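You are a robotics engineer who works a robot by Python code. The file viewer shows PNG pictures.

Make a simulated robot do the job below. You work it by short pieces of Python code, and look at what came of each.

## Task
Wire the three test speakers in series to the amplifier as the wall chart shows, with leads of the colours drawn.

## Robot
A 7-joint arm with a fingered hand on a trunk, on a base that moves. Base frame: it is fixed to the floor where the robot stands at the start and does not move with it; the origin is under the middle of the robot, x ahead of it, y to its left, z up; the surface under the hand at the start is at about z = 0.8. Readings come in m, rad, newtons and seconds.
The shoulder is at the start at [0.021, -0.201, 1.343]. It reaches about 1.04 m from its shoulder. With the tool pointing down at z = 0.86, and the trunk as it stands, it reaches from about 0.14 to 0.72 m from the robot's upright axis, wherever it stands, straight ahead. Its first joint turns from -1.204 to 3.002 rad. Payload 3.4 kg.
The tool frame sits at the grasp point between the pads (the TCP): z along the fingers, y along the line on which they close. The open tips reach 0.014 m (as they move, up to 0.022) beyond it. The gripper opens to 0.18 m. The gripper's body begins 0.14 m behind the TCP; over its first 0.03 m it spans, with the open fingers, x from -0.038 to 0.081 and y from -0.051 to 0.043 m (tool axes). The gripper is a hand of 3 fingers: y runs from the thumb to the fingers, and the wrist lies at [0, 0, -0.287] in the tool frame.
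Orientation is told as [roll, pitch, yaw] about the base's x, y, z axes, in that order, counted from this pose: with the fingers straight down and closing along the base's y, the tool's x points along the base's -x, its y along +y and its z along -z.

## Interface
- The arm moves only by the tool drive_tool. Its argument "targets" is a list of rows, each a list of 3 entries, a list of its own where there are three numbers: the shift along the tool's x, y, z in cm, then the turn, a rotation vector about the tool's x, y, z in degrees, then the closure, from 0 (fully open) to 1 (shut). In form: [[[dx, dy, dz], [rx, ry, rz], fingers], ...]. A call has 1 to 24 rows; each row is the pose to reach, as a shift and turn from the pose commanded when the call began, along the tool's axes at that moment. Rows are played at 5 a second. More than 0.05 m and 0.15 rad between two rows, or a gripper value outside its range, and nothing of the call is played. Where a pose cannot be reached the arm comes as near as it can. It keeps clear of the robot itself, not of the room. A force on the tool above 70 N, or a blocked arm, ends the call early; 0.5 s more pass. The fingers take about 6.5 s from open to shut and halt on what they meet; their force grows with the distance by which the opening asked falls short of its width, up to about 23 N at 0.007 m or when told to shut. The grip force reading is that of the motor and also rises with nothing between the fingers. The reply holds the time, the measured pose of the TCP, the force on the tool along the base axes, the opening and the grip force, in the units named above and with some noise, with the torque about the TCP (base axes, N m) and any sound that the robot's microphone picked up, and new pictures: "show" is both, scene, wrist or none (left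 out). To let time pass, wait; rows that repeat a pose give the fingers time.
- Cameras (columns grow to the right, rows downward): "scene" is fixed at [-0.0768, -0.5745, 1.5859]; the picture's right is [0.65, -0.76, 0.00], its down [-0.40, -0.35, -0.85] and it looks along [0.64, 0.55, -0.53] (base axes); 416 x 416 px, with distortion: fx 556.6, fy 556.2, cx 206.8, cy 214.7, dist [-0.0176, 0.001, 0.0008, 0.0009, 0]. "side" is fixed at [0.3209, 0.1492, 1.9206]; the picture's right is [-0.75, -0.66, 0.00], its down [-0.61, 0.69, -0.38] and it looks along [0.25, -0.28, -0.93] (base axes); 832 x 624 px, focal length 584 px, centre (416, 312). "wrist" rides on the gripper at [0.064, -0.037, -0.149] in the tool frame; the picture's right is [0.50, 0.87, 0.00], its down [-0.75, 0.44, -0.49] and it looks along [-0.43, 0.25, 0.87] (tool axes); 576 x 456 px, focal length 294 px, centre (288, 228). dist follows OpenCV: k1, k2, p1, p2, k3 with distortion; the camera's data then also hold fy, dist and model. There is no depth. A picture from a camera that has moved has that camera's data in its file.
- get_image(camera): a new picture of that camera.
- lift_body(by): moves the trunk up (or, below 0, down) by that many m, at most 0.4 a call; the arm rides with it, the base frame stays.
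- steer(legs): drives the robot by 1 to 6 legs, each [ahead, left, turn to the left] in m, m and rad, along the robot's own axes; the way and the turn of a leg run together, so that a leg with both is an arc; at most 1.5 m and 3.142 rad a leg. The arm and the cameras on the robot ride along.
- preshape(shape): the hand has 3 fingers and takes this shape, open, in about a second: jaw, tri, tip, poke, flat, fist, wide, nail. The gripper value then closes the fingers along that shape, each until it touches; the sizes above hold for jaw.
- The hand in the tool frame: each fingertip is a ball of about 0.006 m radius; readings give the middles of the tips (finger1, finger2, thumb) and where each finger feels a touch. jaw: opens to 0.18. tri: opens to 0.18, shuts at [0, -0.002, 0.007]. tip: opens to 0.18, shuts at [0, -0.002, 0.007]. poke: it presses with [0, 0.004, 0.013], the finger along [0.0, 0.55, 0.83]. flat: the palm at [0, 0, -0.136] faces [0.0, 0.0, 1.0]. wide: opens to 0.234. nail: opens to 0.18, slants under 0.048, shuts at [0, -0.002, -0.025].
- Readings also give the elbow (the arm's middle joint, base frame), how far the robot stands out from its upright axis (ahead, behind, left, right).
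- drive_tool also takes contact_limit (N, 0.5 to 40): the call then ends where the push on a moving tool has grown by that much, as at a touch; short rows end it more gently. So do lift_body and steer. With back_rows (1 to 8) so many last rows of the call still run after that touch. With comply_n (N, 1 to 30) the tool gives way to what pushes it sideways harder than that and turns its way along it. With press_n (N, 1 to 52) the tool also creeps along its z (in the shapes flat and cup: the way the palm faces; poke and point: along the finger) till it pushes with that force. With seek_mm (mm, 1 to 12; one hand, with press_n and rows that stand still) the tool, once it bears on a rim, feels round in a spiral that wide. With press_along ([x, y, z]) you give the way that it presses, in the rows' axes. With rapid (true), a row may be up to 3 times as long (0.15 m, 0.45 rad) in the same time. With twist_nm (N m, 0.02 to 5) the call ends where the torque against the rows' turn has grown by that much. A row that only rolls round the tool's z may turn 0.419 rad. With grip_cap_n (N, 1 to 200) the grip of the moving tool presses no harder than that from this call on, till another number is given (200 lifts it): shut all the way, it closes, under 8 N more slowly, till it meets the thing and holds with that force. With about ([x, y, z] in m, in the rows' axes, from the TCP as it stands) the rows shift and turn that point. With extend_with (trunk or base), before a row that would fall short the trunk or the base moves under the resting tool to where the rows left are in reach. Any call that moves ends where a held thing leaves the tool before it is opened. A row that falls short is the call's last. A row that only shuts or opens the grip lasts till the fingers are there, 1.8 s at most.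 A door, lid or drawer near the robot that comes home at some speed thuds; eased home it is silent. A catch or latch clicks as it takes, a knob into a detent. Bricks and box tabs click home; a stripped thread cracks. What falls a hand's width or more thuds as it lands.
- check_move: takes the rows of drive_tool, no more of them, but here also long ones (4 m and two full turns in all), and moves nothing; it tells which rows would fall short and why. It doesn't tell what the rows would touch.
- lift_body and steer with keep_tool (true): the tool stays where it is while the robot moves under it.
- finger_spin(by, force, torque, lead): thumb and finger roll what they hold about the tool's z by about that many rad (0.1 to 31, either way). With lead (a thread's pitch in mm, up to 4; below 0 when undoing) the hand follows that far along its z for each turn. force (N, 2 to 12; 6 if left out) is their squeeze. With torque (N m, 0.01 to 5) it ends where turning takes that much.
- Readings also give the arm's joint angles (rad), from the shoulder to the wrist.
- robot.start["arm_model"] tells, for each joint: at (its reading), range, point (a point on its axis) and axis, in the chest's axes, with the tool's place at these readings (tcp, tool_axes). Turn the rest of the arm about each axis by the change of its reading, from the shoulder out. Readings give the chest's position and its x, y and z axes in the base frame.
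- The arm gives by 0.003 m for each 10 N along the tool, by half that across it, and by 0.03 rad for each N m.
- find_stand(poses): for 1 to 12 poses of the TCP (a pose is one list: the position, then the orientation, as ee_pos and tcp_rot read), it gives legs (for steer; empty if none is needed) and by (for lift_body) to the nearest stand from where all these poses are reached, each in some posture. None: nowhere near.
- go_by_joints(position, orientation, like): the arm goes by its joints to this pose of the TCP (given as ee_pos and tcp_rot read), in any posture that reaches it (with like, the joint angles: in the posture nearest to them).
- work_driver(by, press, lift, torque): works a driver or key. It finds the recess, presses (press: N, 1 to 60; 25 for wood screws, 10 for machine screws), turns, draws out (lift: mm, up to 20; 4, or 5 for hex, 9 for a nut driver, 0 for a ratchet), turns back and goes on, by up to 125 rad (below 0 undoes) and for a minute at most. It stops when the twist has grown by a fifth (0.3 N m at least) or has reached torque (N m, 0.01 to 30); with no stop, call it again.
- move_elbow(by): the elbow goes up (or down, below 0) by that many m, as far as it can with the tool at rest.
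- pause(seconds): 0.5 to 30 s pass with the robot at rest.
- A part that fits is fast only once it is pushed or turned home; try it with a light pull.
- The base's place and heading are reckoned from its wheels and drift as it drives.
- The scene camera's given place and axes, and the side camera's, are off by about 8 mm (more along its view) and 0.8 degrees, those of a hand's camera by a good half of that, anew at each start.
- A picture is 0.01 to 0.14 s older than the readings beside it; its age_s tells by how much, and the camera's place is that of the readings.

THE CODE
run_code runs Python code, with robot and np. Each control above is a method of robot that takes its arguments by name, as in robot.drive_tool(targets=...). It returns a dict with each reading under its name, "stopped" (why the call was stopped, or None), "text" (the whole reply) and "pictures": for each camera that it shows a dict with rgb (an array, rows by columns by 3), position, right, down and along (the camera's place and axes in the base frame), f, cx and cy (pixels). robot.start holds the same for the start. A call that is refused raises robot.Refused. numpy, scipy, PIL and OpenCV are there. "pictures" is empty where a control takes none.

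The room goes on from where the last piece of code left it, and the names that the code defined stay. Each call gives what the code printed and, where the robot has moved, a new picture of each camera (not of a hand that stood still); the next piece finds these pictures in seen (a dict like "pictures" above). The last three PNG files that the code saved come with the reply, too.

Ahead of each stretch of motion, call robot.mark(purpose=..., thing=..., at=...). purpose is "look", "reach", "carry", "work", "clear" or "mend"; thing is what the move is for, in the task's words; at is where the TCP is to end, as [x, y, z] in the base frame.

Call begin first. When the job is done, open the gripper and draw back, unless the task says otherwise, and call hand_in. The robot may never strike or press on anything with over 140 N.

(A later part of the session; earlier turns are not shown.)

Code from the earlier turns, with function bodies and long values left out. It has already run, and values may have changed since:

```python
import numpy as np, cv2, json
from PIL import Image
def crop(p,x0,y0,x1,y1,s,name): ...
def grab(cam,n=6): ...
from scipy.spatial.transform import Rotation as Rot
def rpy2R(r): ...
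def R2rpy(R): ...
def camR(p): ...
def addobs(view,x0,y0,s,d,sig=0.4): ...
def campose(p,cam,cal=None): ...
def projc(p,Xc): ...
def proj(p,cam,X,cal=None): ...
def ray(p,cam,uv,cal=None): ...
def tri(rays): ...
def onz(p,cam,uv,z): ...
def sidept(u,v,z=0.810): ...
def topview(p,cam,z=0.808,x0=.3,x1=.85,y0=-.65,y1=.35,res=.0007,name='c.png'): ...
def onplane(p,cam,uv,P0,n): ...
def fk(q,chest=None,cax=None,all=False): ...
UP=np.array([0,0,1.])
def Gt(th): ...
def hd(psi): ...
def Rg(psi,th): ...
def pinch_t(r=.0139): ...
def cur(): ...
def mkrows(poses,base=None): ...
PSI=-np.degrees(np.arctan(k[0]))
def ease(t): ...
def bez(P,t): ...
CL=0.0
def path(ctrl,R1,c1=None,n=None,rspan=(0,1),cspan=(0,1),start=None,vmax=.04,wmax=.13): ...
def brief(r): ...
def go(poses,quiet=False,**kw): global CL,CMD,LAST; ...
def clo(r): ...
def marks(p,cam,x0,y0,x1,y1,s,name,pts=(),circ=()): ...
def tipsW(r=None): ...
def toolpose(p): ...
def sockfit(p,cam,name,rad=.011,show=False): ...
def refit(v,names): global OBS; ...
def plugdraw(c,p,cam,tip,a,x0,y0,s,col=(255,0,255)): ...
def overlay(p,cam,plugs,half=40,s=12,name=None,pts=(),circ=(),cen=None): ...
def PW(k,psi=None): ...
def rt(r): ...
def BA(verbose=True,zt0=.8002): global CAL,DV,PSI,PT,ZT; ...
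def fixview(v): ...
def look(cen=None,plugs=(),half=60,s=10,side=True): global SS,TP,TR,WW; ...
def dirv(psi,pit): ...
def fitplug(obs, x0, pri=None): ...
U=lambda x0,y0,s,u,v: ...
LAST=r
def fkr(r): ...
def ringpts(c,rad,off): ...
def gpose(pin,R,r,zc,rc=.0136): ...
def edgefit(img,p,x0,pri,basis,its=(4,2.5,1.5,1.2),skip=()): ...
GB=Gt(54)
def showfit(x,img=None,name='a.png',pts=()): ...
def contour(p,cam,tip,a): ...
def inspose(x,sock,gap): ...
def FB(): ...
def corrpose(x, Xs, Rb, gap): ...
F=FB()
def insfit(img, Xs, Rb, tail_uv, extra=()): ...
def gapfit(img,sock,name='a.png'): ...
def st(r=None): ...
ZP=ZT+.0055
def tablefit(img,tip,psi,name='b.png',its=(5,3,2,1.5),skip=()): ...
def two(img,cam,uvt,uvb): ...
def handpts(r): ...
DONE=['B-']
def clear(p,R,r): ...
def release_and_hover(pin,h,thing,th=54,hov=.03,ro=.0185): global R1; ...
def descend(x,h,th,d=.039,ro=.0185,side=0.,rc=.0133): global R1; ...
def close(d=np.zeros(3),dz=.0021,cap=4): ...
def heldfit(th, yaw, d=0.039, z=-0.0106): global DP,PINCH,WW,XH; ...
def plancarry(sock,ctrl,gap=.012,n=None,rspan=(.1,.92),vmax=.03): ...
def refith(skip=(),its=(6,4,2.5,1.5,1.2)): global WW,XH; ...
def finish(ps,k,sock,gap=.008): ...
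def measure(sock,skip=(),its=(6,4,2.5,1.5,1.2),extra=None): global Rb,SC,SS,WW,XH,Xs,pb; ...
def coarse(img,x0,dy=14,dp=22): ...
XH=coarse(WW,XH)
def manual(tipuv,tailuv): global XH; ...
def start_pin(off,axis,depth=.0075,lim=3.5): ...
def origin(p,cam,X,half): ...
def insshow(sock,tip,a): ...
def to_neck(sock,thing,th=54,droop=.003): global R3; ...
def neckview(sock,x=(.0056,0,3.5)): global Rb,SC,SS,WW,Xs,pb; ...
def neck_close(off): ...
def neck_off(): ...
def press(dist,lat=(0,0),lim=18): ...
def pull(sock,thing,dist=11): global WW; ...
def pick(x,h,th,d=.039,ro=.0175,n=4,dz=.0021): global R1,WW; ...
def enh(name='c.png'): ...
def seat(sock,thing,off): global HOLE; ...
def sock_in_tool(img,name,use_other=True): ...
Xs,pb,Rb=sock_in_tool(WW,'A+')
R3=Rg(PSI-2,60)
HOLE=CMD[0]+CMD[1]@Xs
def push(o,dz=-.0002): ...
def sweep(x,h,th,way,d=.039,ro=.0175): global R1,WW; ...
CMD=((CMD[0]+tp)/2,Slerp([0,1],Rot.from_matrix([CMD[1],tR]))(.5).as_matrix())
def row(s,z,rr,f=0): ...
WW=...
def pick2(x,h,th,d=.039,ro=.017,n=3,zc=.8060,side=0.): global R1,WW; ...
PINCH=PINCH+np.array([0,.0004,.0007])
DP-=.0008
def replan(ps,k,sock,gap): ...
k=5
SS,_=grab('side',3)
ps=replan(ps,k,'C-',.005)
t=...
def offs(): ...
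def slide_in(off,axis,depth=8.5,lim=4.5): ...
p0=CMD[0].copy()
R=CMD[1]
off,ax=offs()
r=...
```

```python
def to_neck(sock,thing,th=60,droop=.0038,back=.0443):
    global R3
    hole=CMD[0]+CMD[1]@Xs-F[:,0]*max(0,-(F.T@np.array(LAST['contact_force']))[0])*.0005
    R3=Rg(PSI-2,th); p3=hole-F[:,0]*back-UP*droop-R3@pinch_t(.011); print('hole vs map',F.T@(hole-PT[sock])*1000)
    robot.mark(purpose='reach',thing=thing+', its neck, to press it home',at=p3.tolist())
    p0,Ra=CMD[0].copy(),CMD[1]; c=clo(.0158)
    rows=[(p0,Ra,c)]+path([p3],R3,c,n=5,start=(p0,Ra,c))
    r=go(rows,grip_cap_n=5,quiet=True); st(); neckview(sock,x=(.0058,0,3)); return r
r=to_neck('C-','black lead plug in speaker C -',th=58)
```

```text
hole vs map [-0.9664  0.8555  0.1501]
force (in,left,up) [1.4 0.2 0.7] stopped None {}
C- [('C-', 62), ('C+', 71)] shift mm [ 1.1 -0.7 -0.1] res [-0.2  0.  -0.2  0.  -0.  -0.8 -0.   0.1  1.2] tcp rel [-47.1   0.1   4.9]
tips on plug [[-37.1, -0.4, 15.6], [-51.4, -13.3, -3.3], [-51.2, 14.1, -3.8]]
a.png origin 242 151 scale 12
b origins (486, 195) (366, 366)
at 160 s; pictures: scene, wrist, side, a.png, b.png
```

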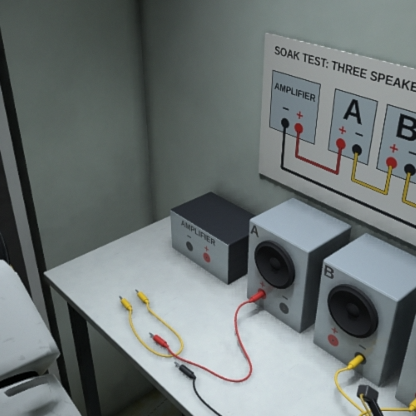

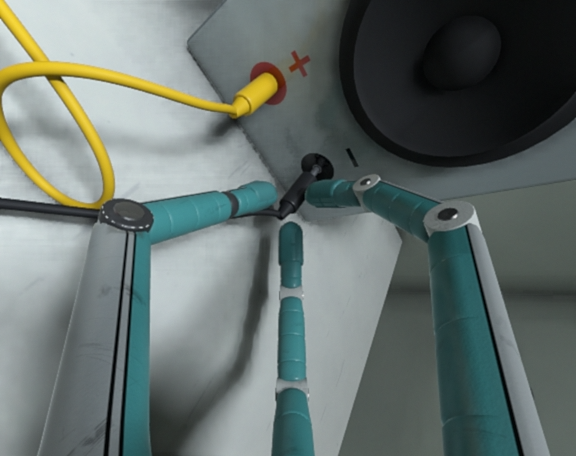

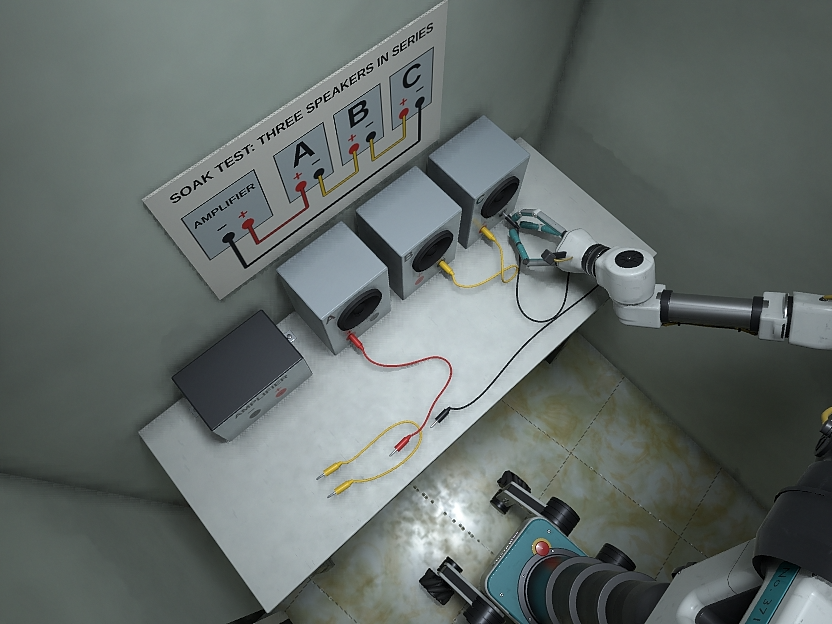

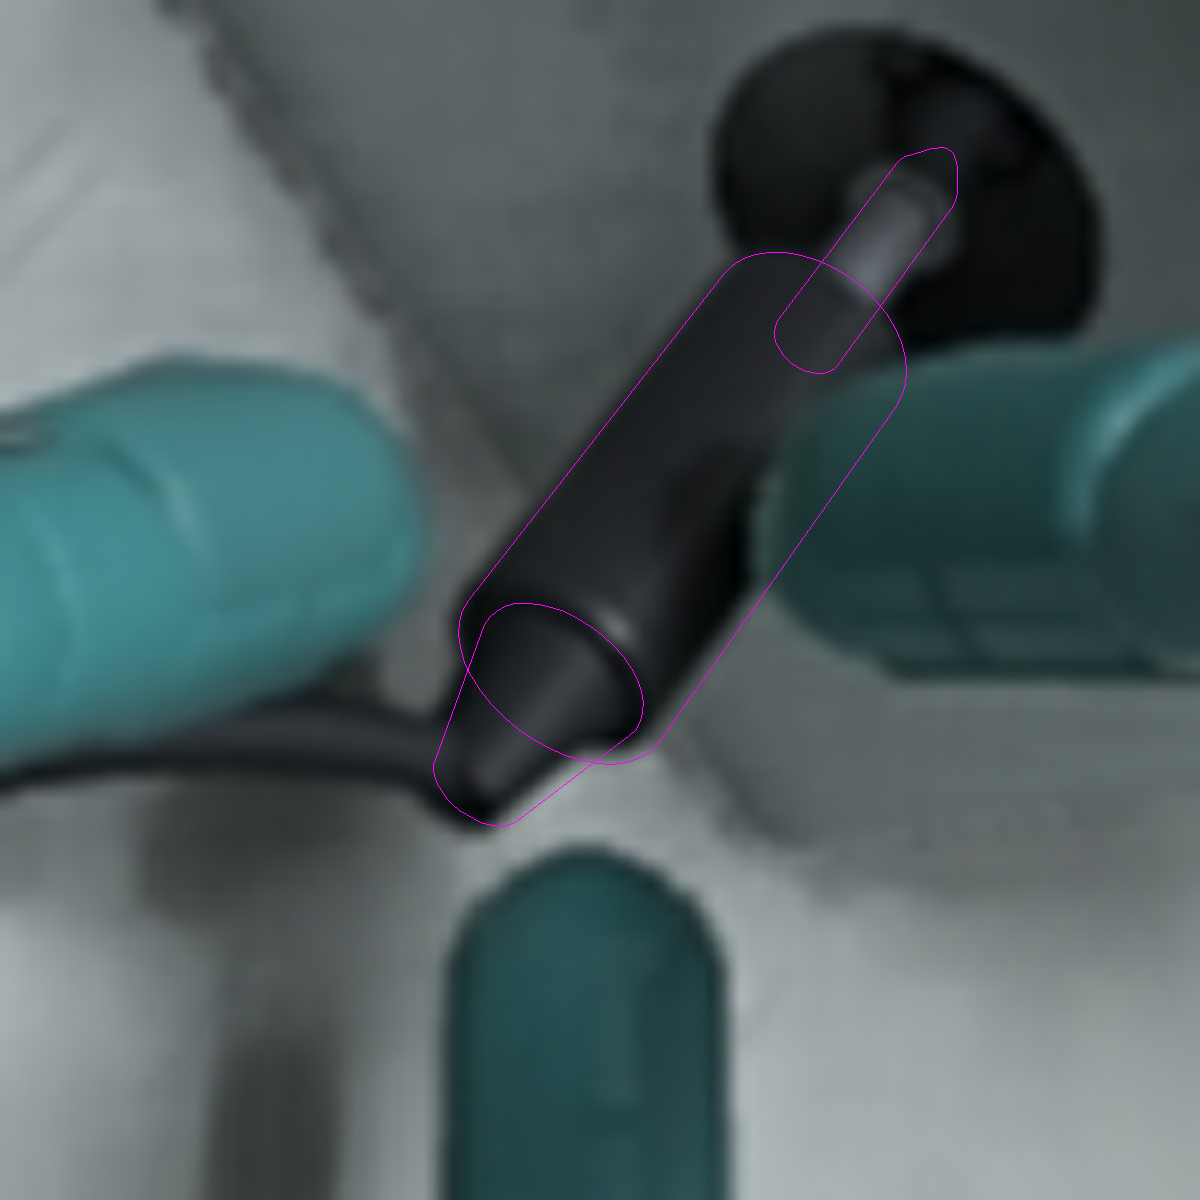

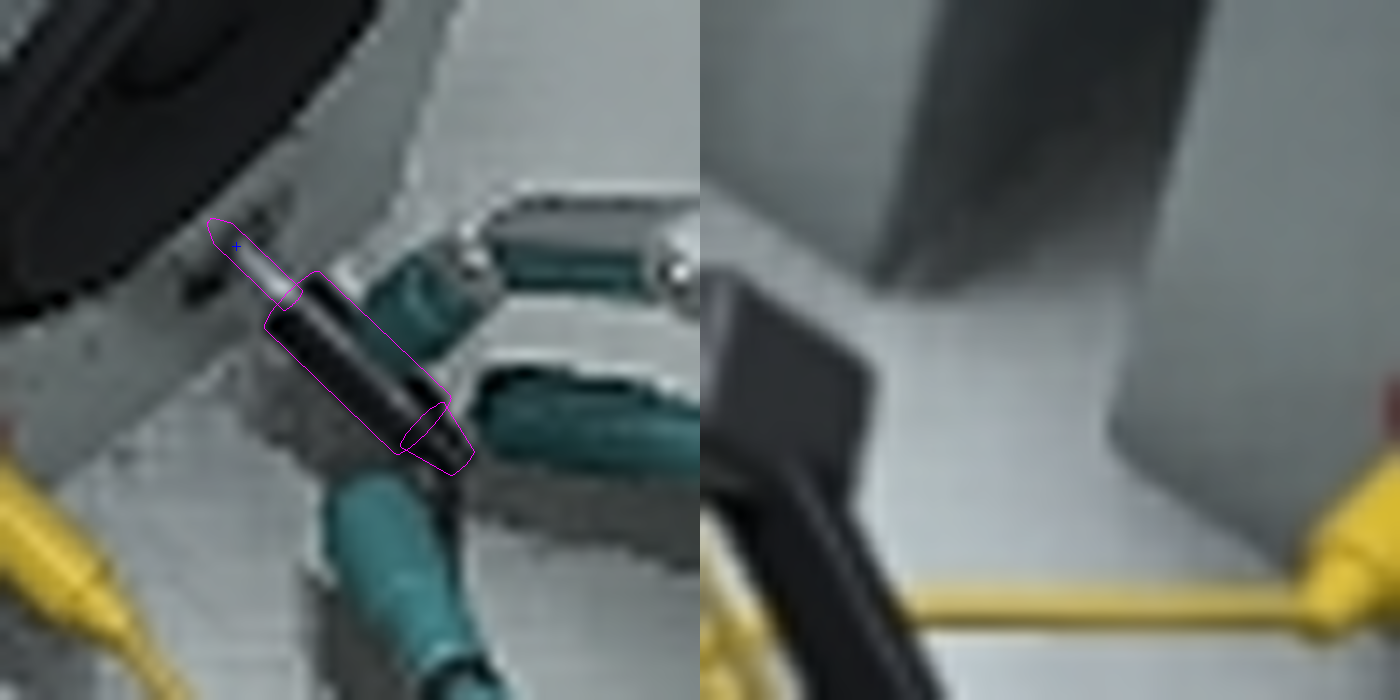

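```python
x,res,tip,a=insfit(WW,Xs,Rb,U(242,151,12,467,786),[('front',U(242,151,12,852,278),.8)])
off=F.T@Rb@(tip-a*.0498-pinch_t(.011))*1000
print(x,res.round(1),off)
def seat2(sock,thing,off,dist=11.5):
    global HOLE,WW,Xs,pb,Rb
    p3=CMD[0]+F@(np.array(off)-[.3,0,1.4])/1000
    robot.mark(purpose='work',thing=thing+', press it home',at=(p3+F@np.array([.0205,0,.003])).tolist())
    r=go([(p3,R3,clo(.0145))]+[(p3,R3,1)]*3,grip_cap_n=5,quiet=True,show='none'); st(); print(r['gripper_width'],r['gripper_force'],r['fingertips'],r.get('touch'))
    t=r.get('touch')
    if not(t and t[1] and t[2] and r['gripper_width']>.0055): neckview(sock); return None
    WW,_=grab('wrist',3); Xs,pb,Rb=sock_in_tool(WW,sock); HOLE=CMD[0]+CMD[1]@Xs; o=neck_off(); print('neck off',o*1000)
    if abs(o[1])>.004 or abs(o[2]-.0025)>.003: neckview(sock); return None
    r=push(o); f=F.T@np.array(r['contact_force'])
    if r['stopped'] or r['gripper_width']<.005 or np.hypot(f[1],f[2])>4: neckview(sock); return None
    r=press(dist); WW,_=grab('wrist',4); gapfit(WW,sock); return r
def bright(name='a.png',g=.55):
    im=np.array(Image.open(name)).astype(float)/255; Image.fromarray((np.clip(im*1.8,0,1)**g*255).astype(np.uint8)).save(name)
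r=seat2('C-','black lead plug in speaker C -',off); bright()
```

```text
[0.0066 0.4932 4.9461] [ 0.  -0.   0.1  0.1  0.   0.3] [ 1.0296 -0.3549 -0.2338]
force (in,left,up) [-1.   1.2  0.4] stopped None {}
0.0058 3.8 [[0.0094, 0.0056, 0.0067], [-0.0109, 0.0072, 0.0065], [-0.0004, -0.0065, 0.0067]] [[0.0066, 0.0056, 0.0117], [-0.0077, 0.0039, 0.0073], [0.0006, -0.0016, 0.0098]]
C- [('C-', 76), ('C+', 71)] shift mm [ 0.6 -0.1 -0.3] res [ 0.   0.  -0.2 -0.1 -0.1 -1.3  0.3  0.3  0.8] tcp rel [-47.   -0.1   3.3]
neck off [44.054   3.4189  4.1856]
force (in,left,up) [-6.6  0.1  0.8] stopped None {}
[[0.0067, 0.0043, 0.0059], [-0.0122, 0.0069, 0.0071], [-0.0003, -0.0047, 0.0066]] [[0.0036, 0.0059, 0.0121], [-0.0084, 0.0033, 0.0078], [-0.0002, -0.0016, 0.009]]
{'stopped': None, 'clock': 165.8, 'ee_pos': [0.5873, -0.4631, 0.8479], 'tcp_rot': [0.67, 0.824, -2.472], 'contact_force': [-13.8, 3.7, 2.3], 'torque': [0.01, 0.0, 0.01], 'gripper_width': 0.0065, 'gripper_force': 7.6, 'fingertips': [[0.0064, 0.0039, 0.0045], [-0.0137, 0.005, 0.0064], [0.0001, -0.0059, 0.0072]], 'touch': [[0.0027, 0.0062, 0.0109], [-0.0104, 0.003, 0.0072], [-0.0015, -0.0028, 0.0087]], 'joint angles': [-0.138, 0.981, -0.471, 1.705, -0.358, -0.511, 2.506], 'elbow': [0.0212, -0.5097, 1.1151], "joints allow a turn about the tool's z of": [3.142, -6.283], 'robot x, y, heading': [-0.0006, 0.0007, 0.0], 'heard': 'snap'}
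meas-cmd mm [-6.8414  1.7346  2.0073] deg [ 0.1177  0.1546 -0.2029]
force (in,left,up) [-14.1   2.1   2.3] stopped None {'heard': 'snap'}
C- disc r 0.01194 inl 50 vs map [-0.  -0.1 -0.5] gap mm -1.1 [-1.6 -1.5 -1.  11.2 10.3  8.5  6.6  5.4  3.8  2.7  0.9]
at 166 s; pictures: scene, wrist, side, a.png
```

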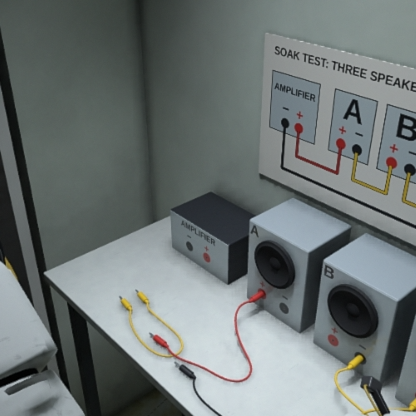

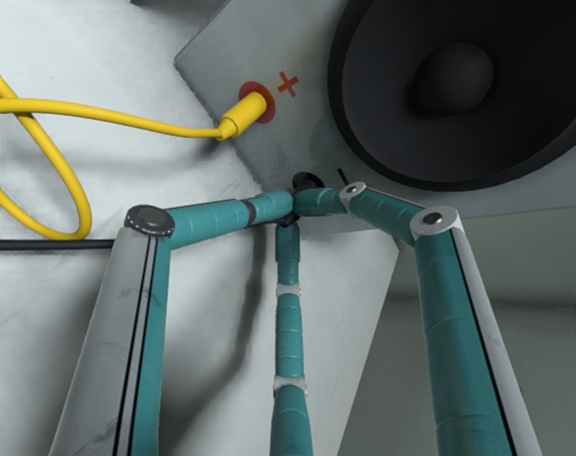

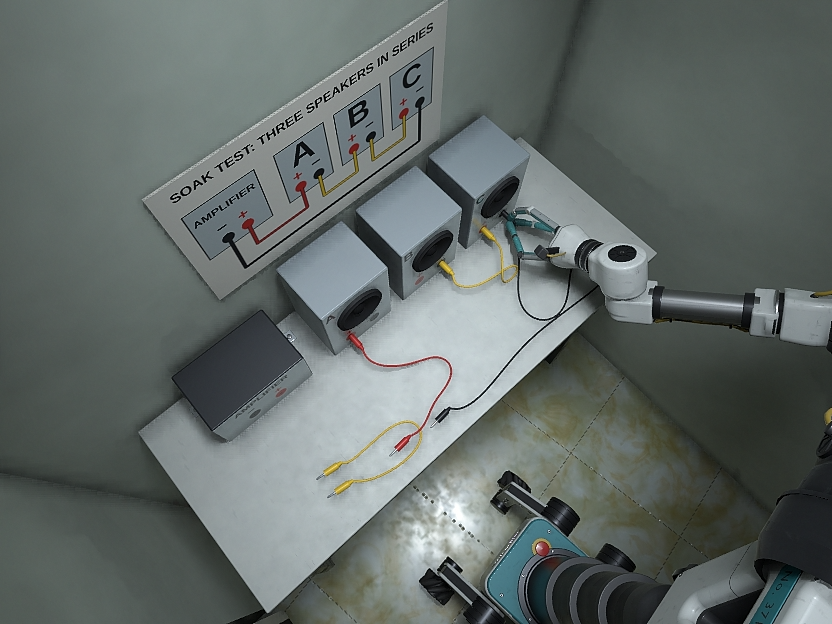

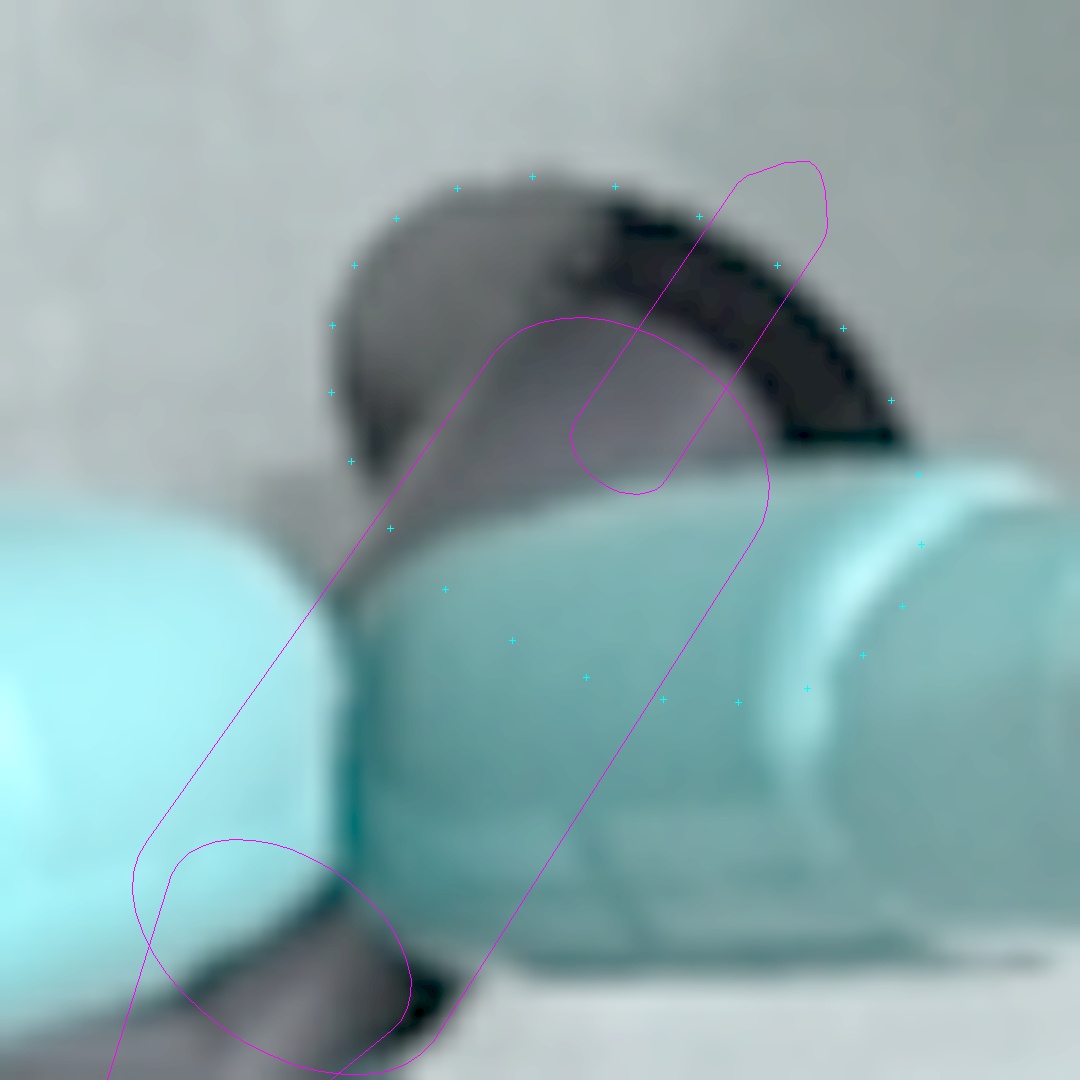

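```python
g=pull('C-','black lead plug in speaker C -',dist=11); print(DONE); bright('c.png')
SS,_=grab('side',6); SC,_=grab('scene',6)
topview(SS,'side',z=.805,x0=.40,x1=.56,y0=-.10,y1=.12,res=.0002,name='b.png')
```

```text
force (in,left,up) [ 3.4  1.2 -0.7] stopped None {}
[[0.0073, 0.0044, 0.0057], [-0.0123, 0.0051, 0.0071], [0.0003, -0.0051, 0.006]]
C- disc r 0.01186 inl 54 vs map [ 0.   0.2 -0.3] gap mm -0.8 [-2.2 -1.1 -0.6 -0.5 11.2  9.8 -0.8 -1.   4.9  3.6  2.2]
['B-', 'C+', 'A+', 'C-']
at 167 s; pictures: scene, wrist, side, c.png, b.png
```

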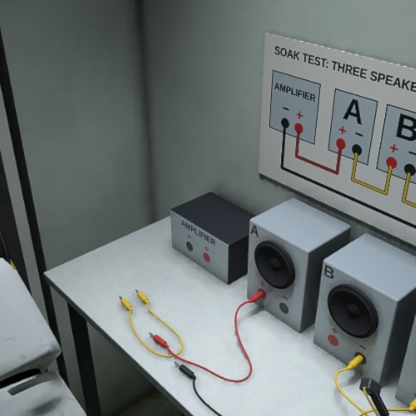

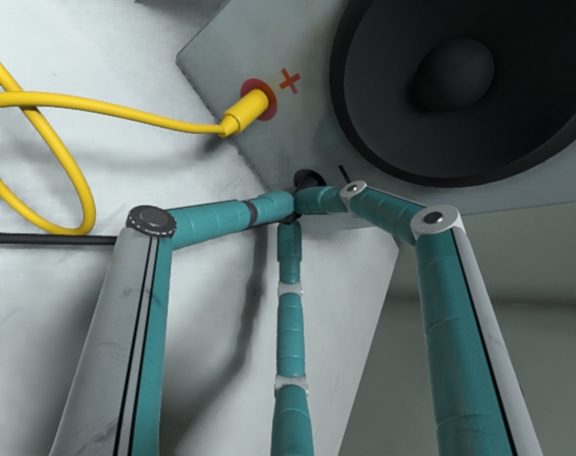

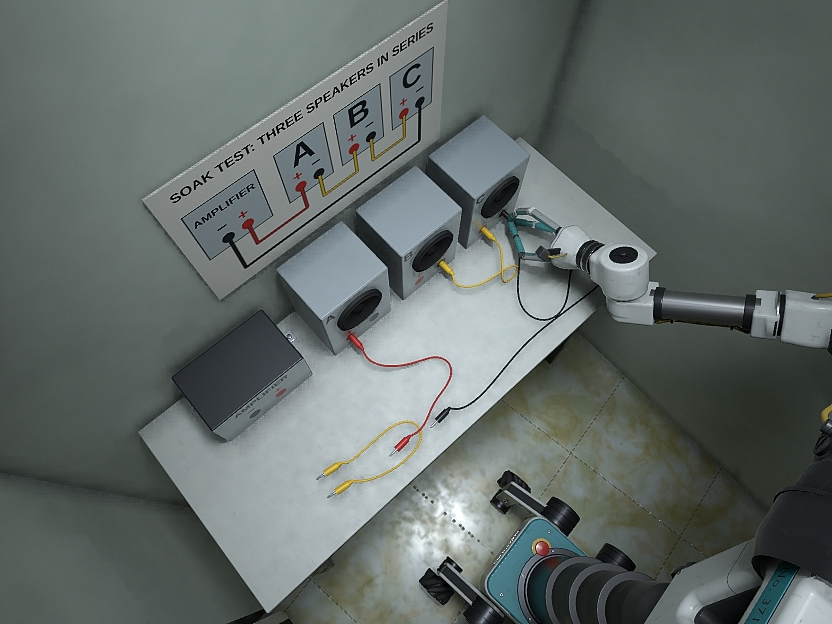

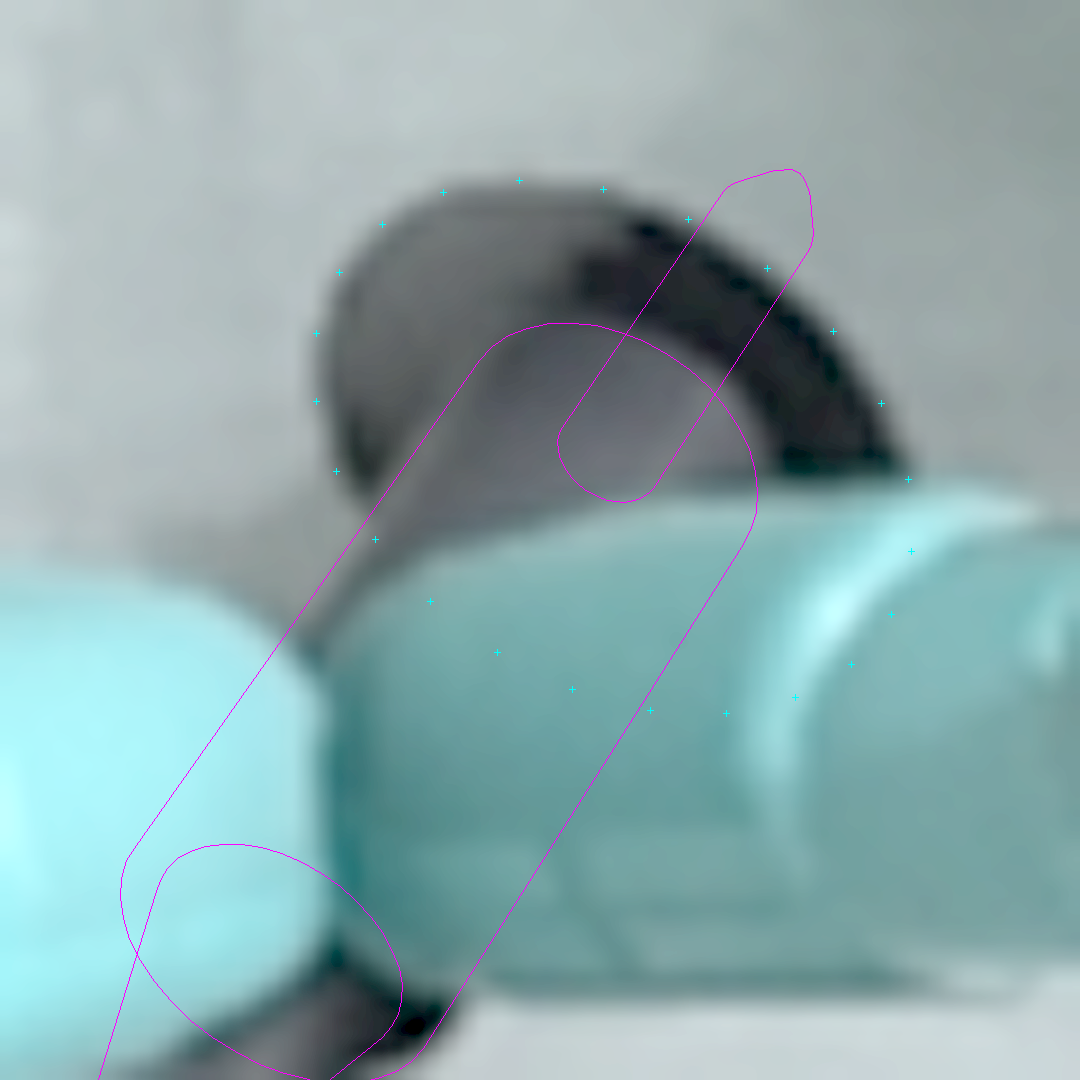

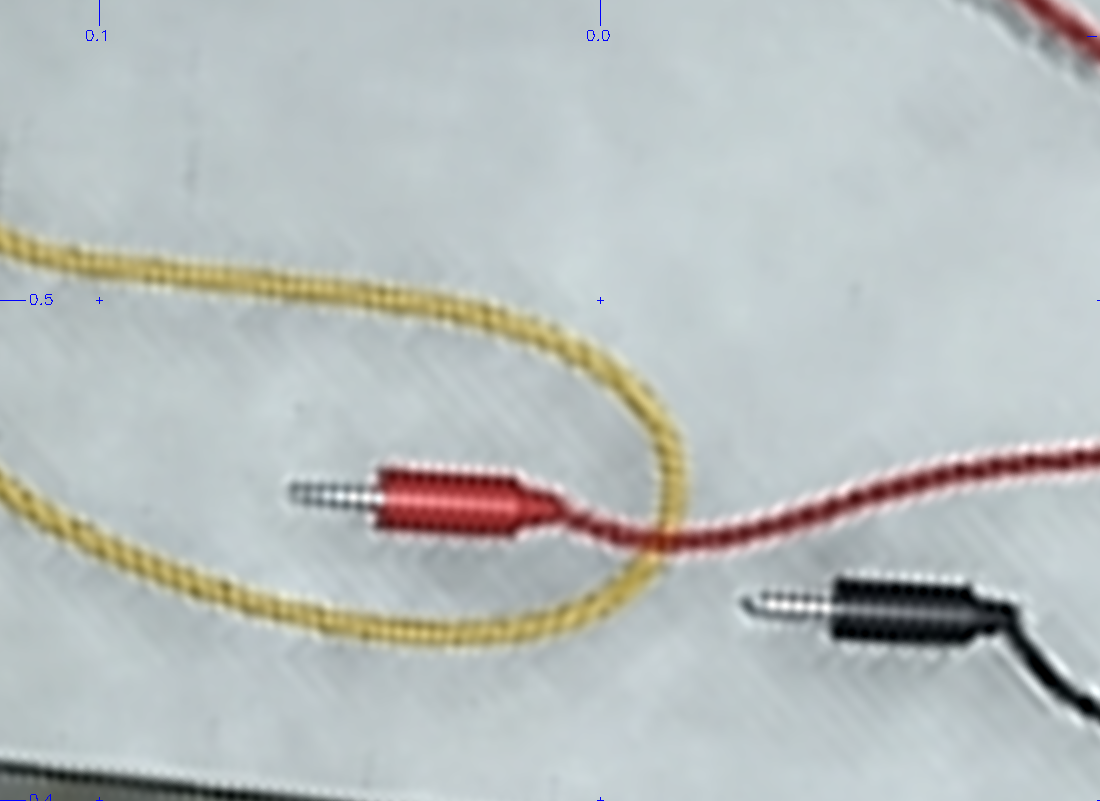

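```python
tip=np.array([.4616,.0624,ZP]); psi=86.2; h=85
pin=tip-hd(psi)*.039-np.cross(UP,hd(h))*.0025; Rk=Rg(h,51); pg=gpose(pin,Rk,.017,.8072,.0133)
t=robot.check_move(targets=mkrows([(CMD[0]+UP*.05-F[:,0]*.05,CMD[1],CL),(pg+UP*.05,Rk,CL),(pg,Rk,CL)]))['text']; print(t)
if t.startswith('every row'):
    r=release_and_hover(pin,h,'second red lead plug',th=51,hov=.011,ro=.017)
    WW,_=grab('wrist',4); xa=tablefit(WW,tip,psi,'a.png')
    SS,_=grab('side',4); topview(SS,'side',z=.805,x0=.40,x1=.56,y0=-.10,y1=.12,res=.0002,name='b.png')
```

```text
every row is in reach
fingertips at the last pose, as now bent (base frame): [[0.462, 0.032, 0.821], [0.471, 0.022, 0.808], [0.457, 0.025, 0.813]]
28 rows; least room {'box': 19, 'B-': 80, 'C+': 30, 'A+': 118, 'C-': 8}
{'stopped': None, 'clock': 176.0, 'ee_pos': [0.4606, 0.0235, 0.8301], 'tcp_rot': [0.554, 0.744, -0.914], 'contact_force': [0.5, -0.3, -0.3], 'torque': [-0.02, 0.0, -0.02], 'gripper_width': 0.023, 'gripper_force': 0.0, 'fingertips': [[0.0155, 0.0072, 0.0069], [-0.0151, 0.0086, 0.0073], [0.0004, -0.0184, 0.0071]], 'joint angles': [1.335, 0.733, -2.32, 1.812, 0.414, 0.136, 1.599], 'elbow': [0.3097, -0.4399, 1.2539], "joints allow a turn about the tool's z of": [2.269, -5.76], 'robot x, y, heading': [-0.0005, 0.0007, 0.0]}
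meas-cmd mm [-0.7964  1.4824  0.889 ] deg [0.2809 0.1709 0.065 ]
edges [20, 15, 5, 9, 3] rms px 0.26 pri [-0.  -0.1]
a.png origin 201 121 scale 7
[ 0.4617  0.0638  0.8059 86.9637 -0.0096]
at 176 s; pictures: scene, wrist, side, a.png, b.png
```

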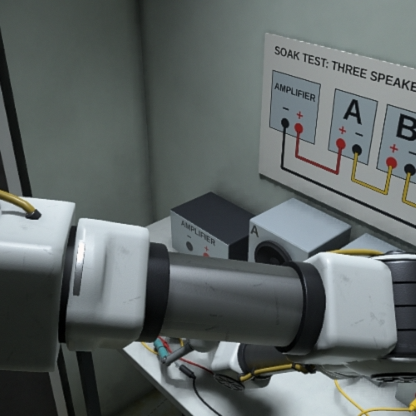

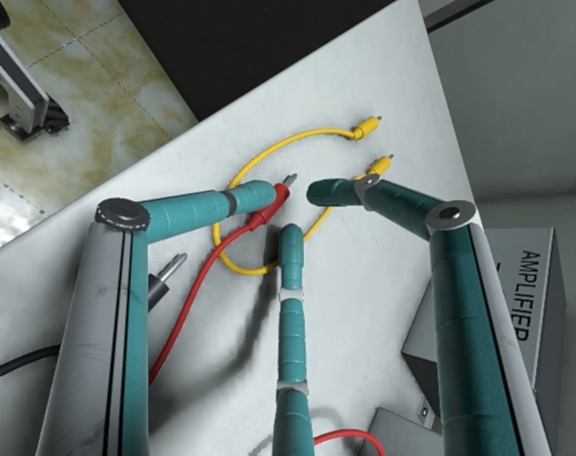

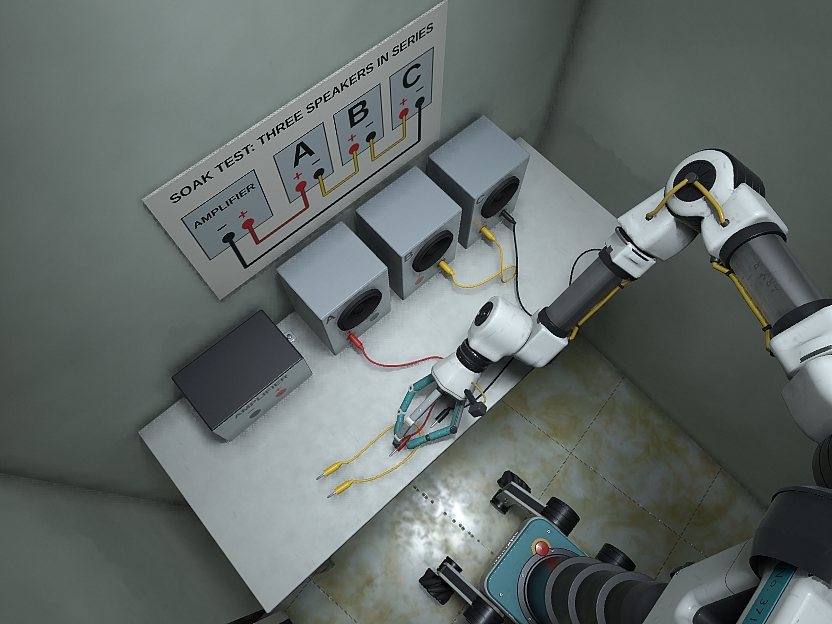

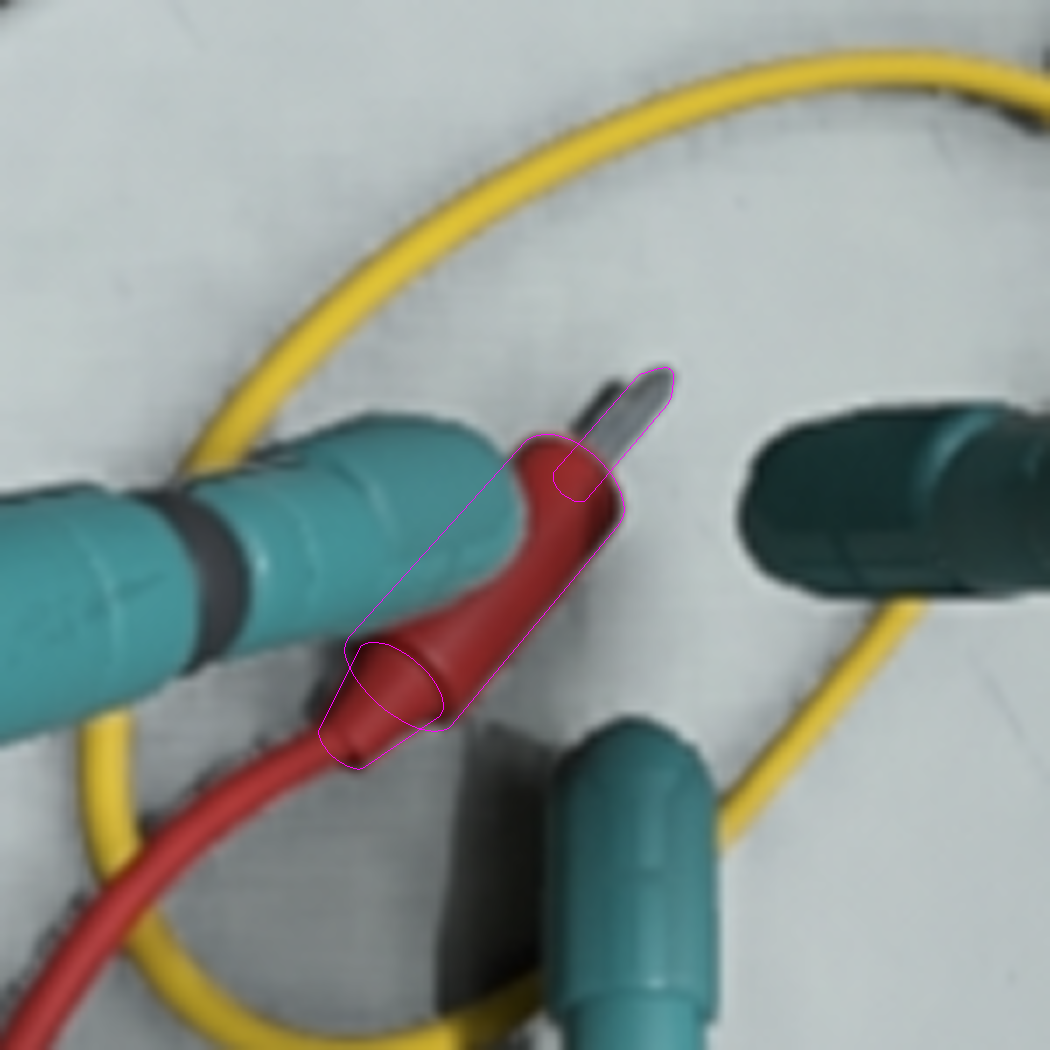

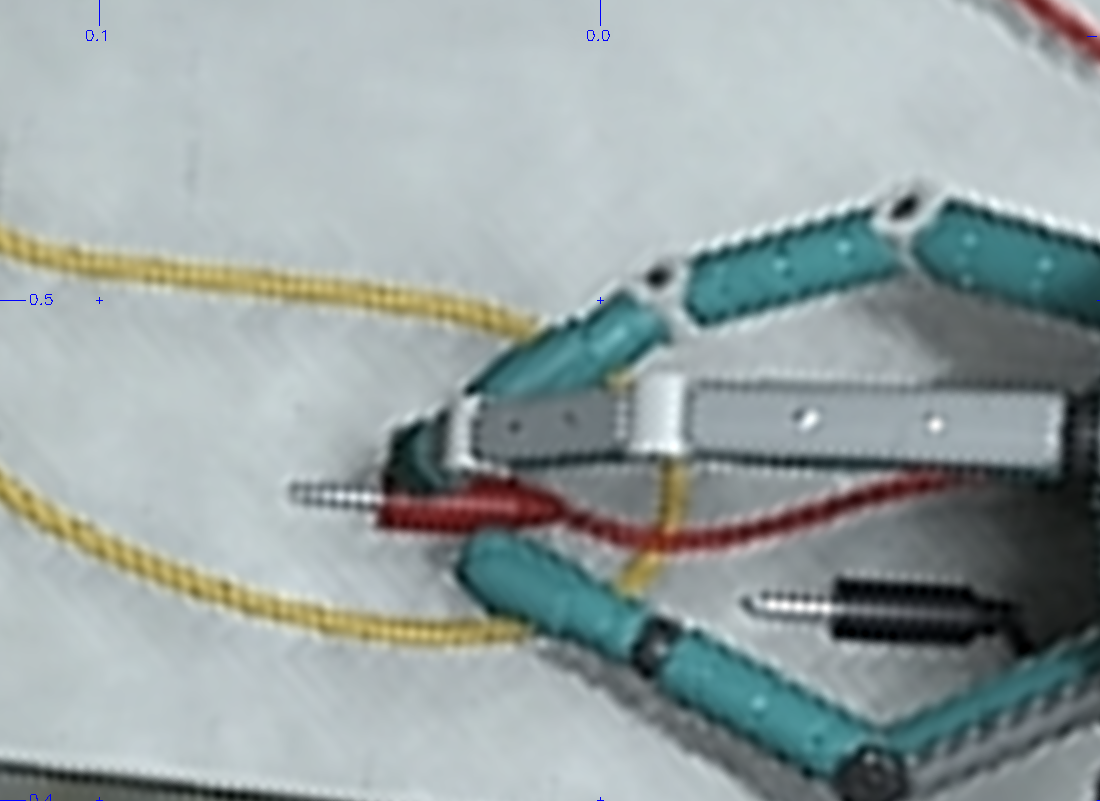

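```python
xa[:2]=[.4617,.0632]; xa[3]=86.7
r=pick2(xa,85,51,side=-.0018)
```

```text
force (in,left,up) [-1.2 -0.5  1.9] stopped None {}
[[0.0155, 0.0072, 0.0069], [-0.0151, 0.0086, 0.0073], [-0.0005, -0.017, 0.0064]] [None, None, [-0.0037, -0.0182, 0.0145]]
edges [19, 20, 5, 9, 3] rms px 0.35 pri [-0.  -0.2]
b.png origin 213 120 scale 7
[ 0.4596  0.0628  0.8059 89.0063 -0.0226]
offset mm [-3.0596 -1.7693 -1.7943]
extra 0.00044999999999999993 dz 0.001956927074846852
force (in,left,up) [-0.5 -0.   2.8] stopped None {}
3.8 [[0.006, 0.0025, 0.0049], [-0.0084, 0.0059, 0.0072], [0.0002, -0.012, 0.0061]] [[0.0021, 0.0005, 0.009], [-0.008, 0.0016, 0.0072], [-0.0029, -0.0099, 0.0103]]
edges [14, 6, 6, 7, 0] rms px 0.52 pri [ 0.1 -0. ]
XH [ 0.0417  0.0069 -0.0085  8.8     2.9574] DP 0.04050474300845092 PINCH [ 0.0018  0.0007 -0.0106]
a.png origin 242 151 scale 12
at 179 s; pictures: scene, wrist, side, b.png, a.png
```

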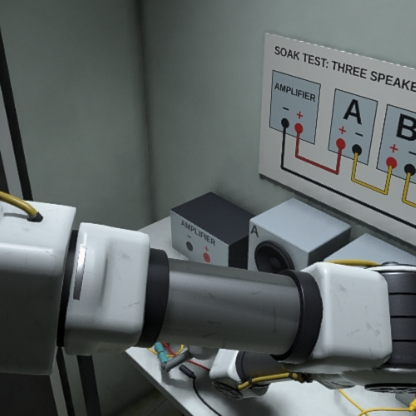

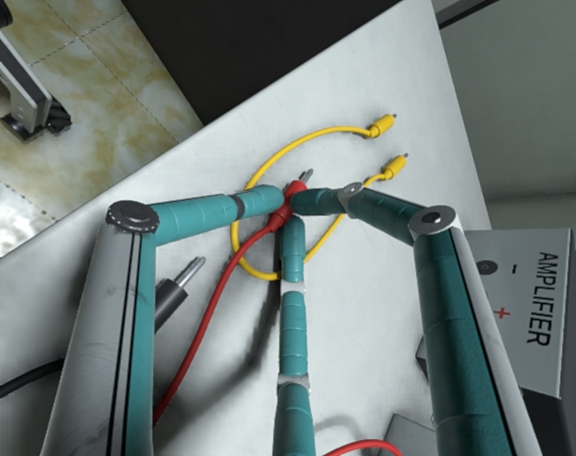

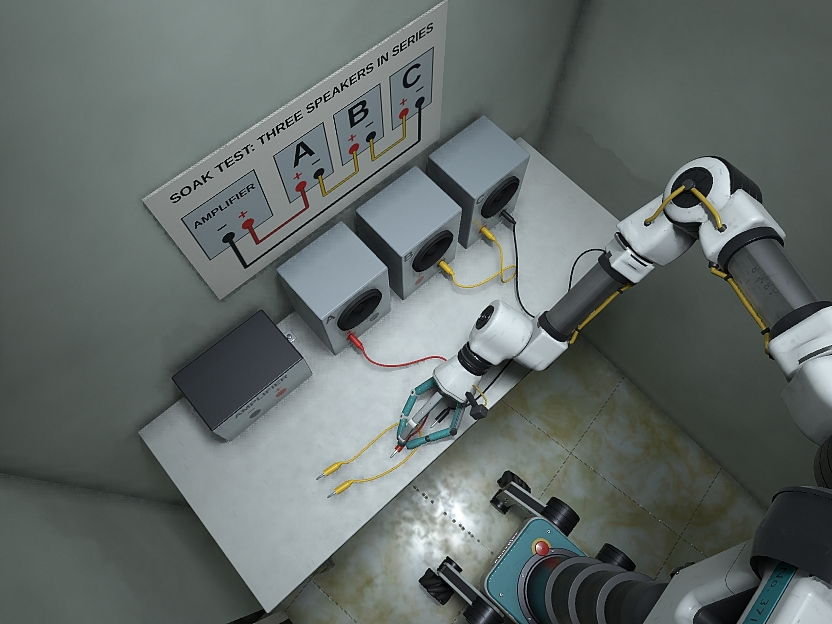

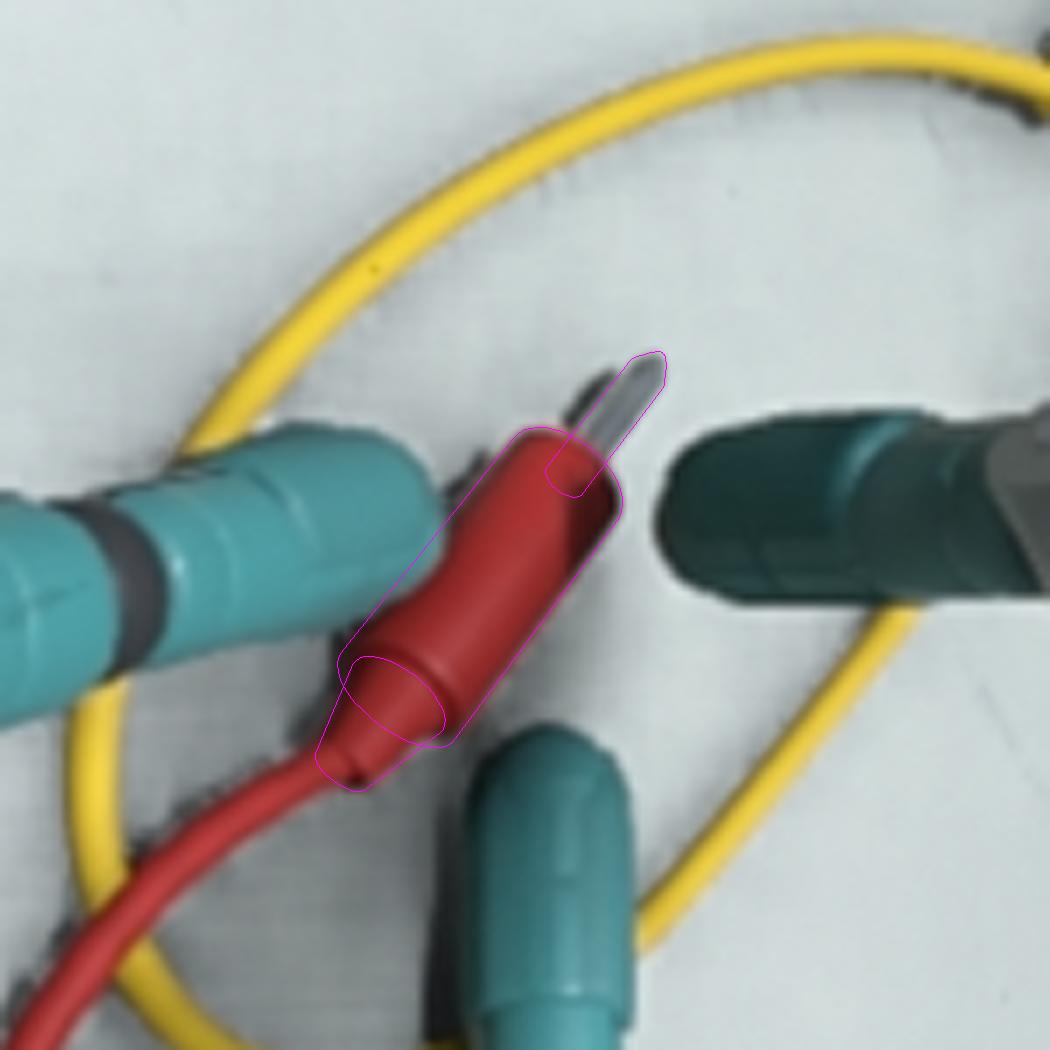

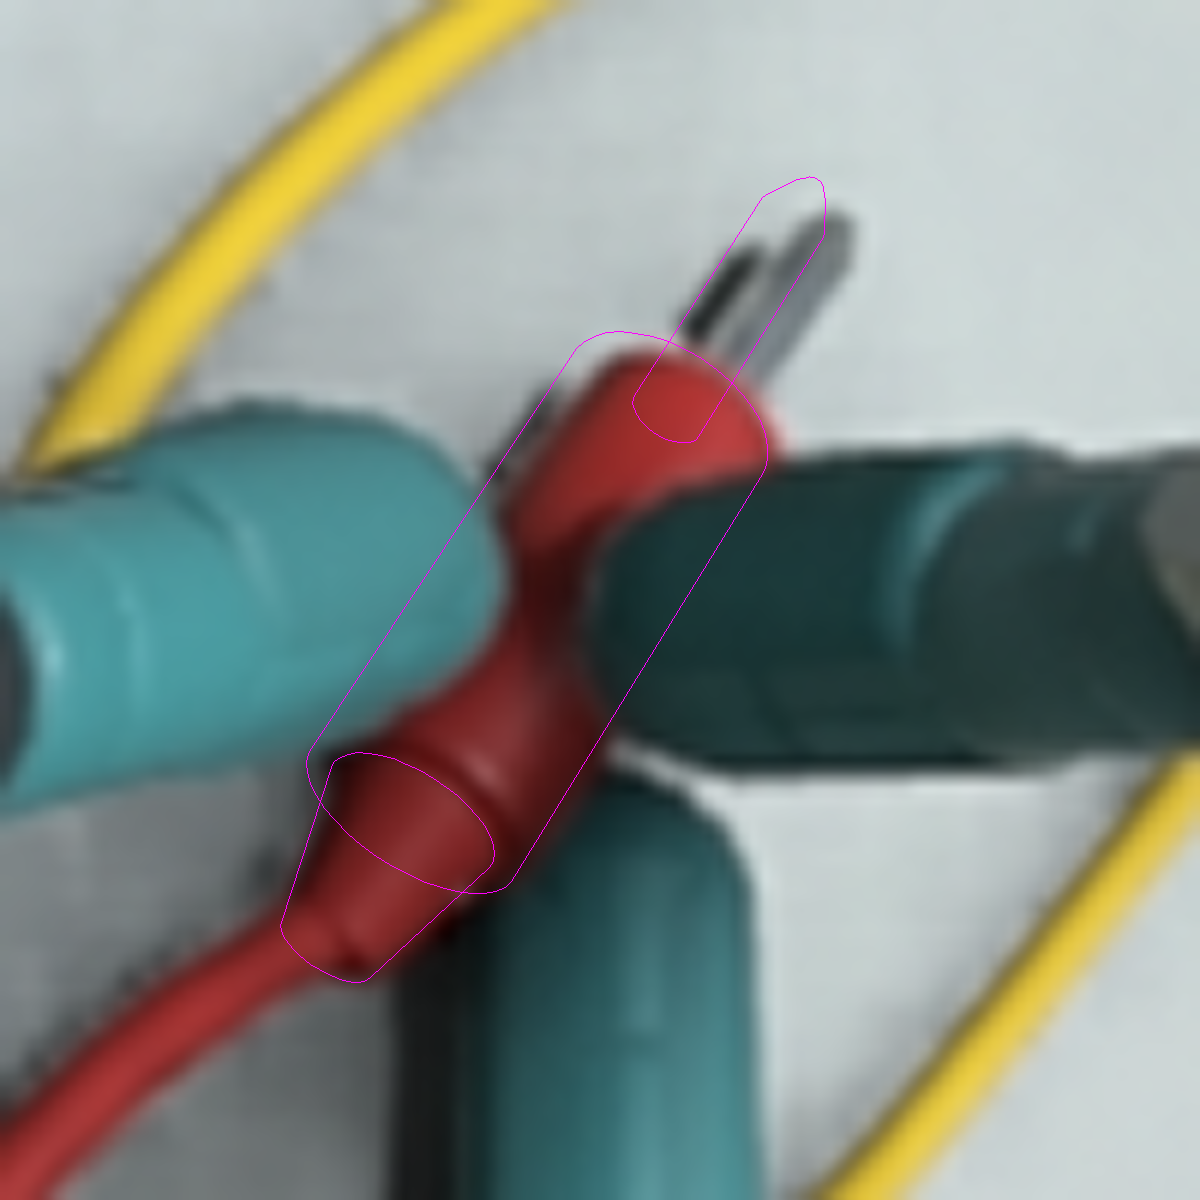

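```python
PINCH=np.array([.0018,.0002,-.0099]); DP=.0402
manual(U(242,151,12,843,216),U(242,151,12,330,945))
ps=plancarry('amp+',[np.array([.53,.07,.91])],gap=.005,n=22,rspan=(.12,.9))
robot.mark(purpose='carry',thing='red lead plug to the amplifier + socket',at=ps[-1][0].tolist())
k=15
r=go(ps[:k])
if not r['stopped']: refith(its=(4,2.5,1.5,1.2))
SS,_=grab('side',3); topview(SS,'side',name='b.png')
```

```text
manual [ 0.0419  0.0047 -0.0076  6.2527  3.2842] [-0.   0.  -0.   0.1  0.2  0.2  0. ]
22 rows; least room {'box': 25, 'B-': 186, 'C+': 241, 'A+': 121, 'C-': 281} pin gap 0.005
{'stopped': None, 'clock': 182.8, 'ee_pos': [0.5952, 0.1075, 0.8656], 'tcp_rot': [0.546, 0.736, -2.301], 'contact_force': [0.0, -0.2, -1.0], 'torque': [0.02, -0.05, -0.01], 'gripper_width': 0.0135, 'gripper_force': 3.1, 'fingertips': [[0.0061, 0.0037, 0.0064], [-0.0096, 0.0063, 0.0072], [-0.0001, -0.0131, 0.0074]], 'touch': [None, [-0.0079, 0.0003, 0.0068], [-0.0025, -0.0098, 0.0076]], 'joint angles': [0.614, 0.211, -1.428, 1.658, -0.236, -1.335, 2.445], 'elbow': [0.2462, -0.2503, 1.0335], "joints allow a turn about the tool's z of": [1.222, -6.283], 'robot x, y, heading': [-0.0005, 0.0006, 0.0]}
meas-cmd mm [-0.0998  0.712   0.6867] deg [0.0892 0.0741 0.1365]
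edges [19, 13, 6, 8, 3] rms px 0.29 pri [-0.1  1.3 -0.1]
[ 0.0418  0.0032 -0.0083  2.8566  2.3997]
a.png origin 242 151 scale 12
at 183 s; pictures: scene, wrist, side, a.png, b.png
```

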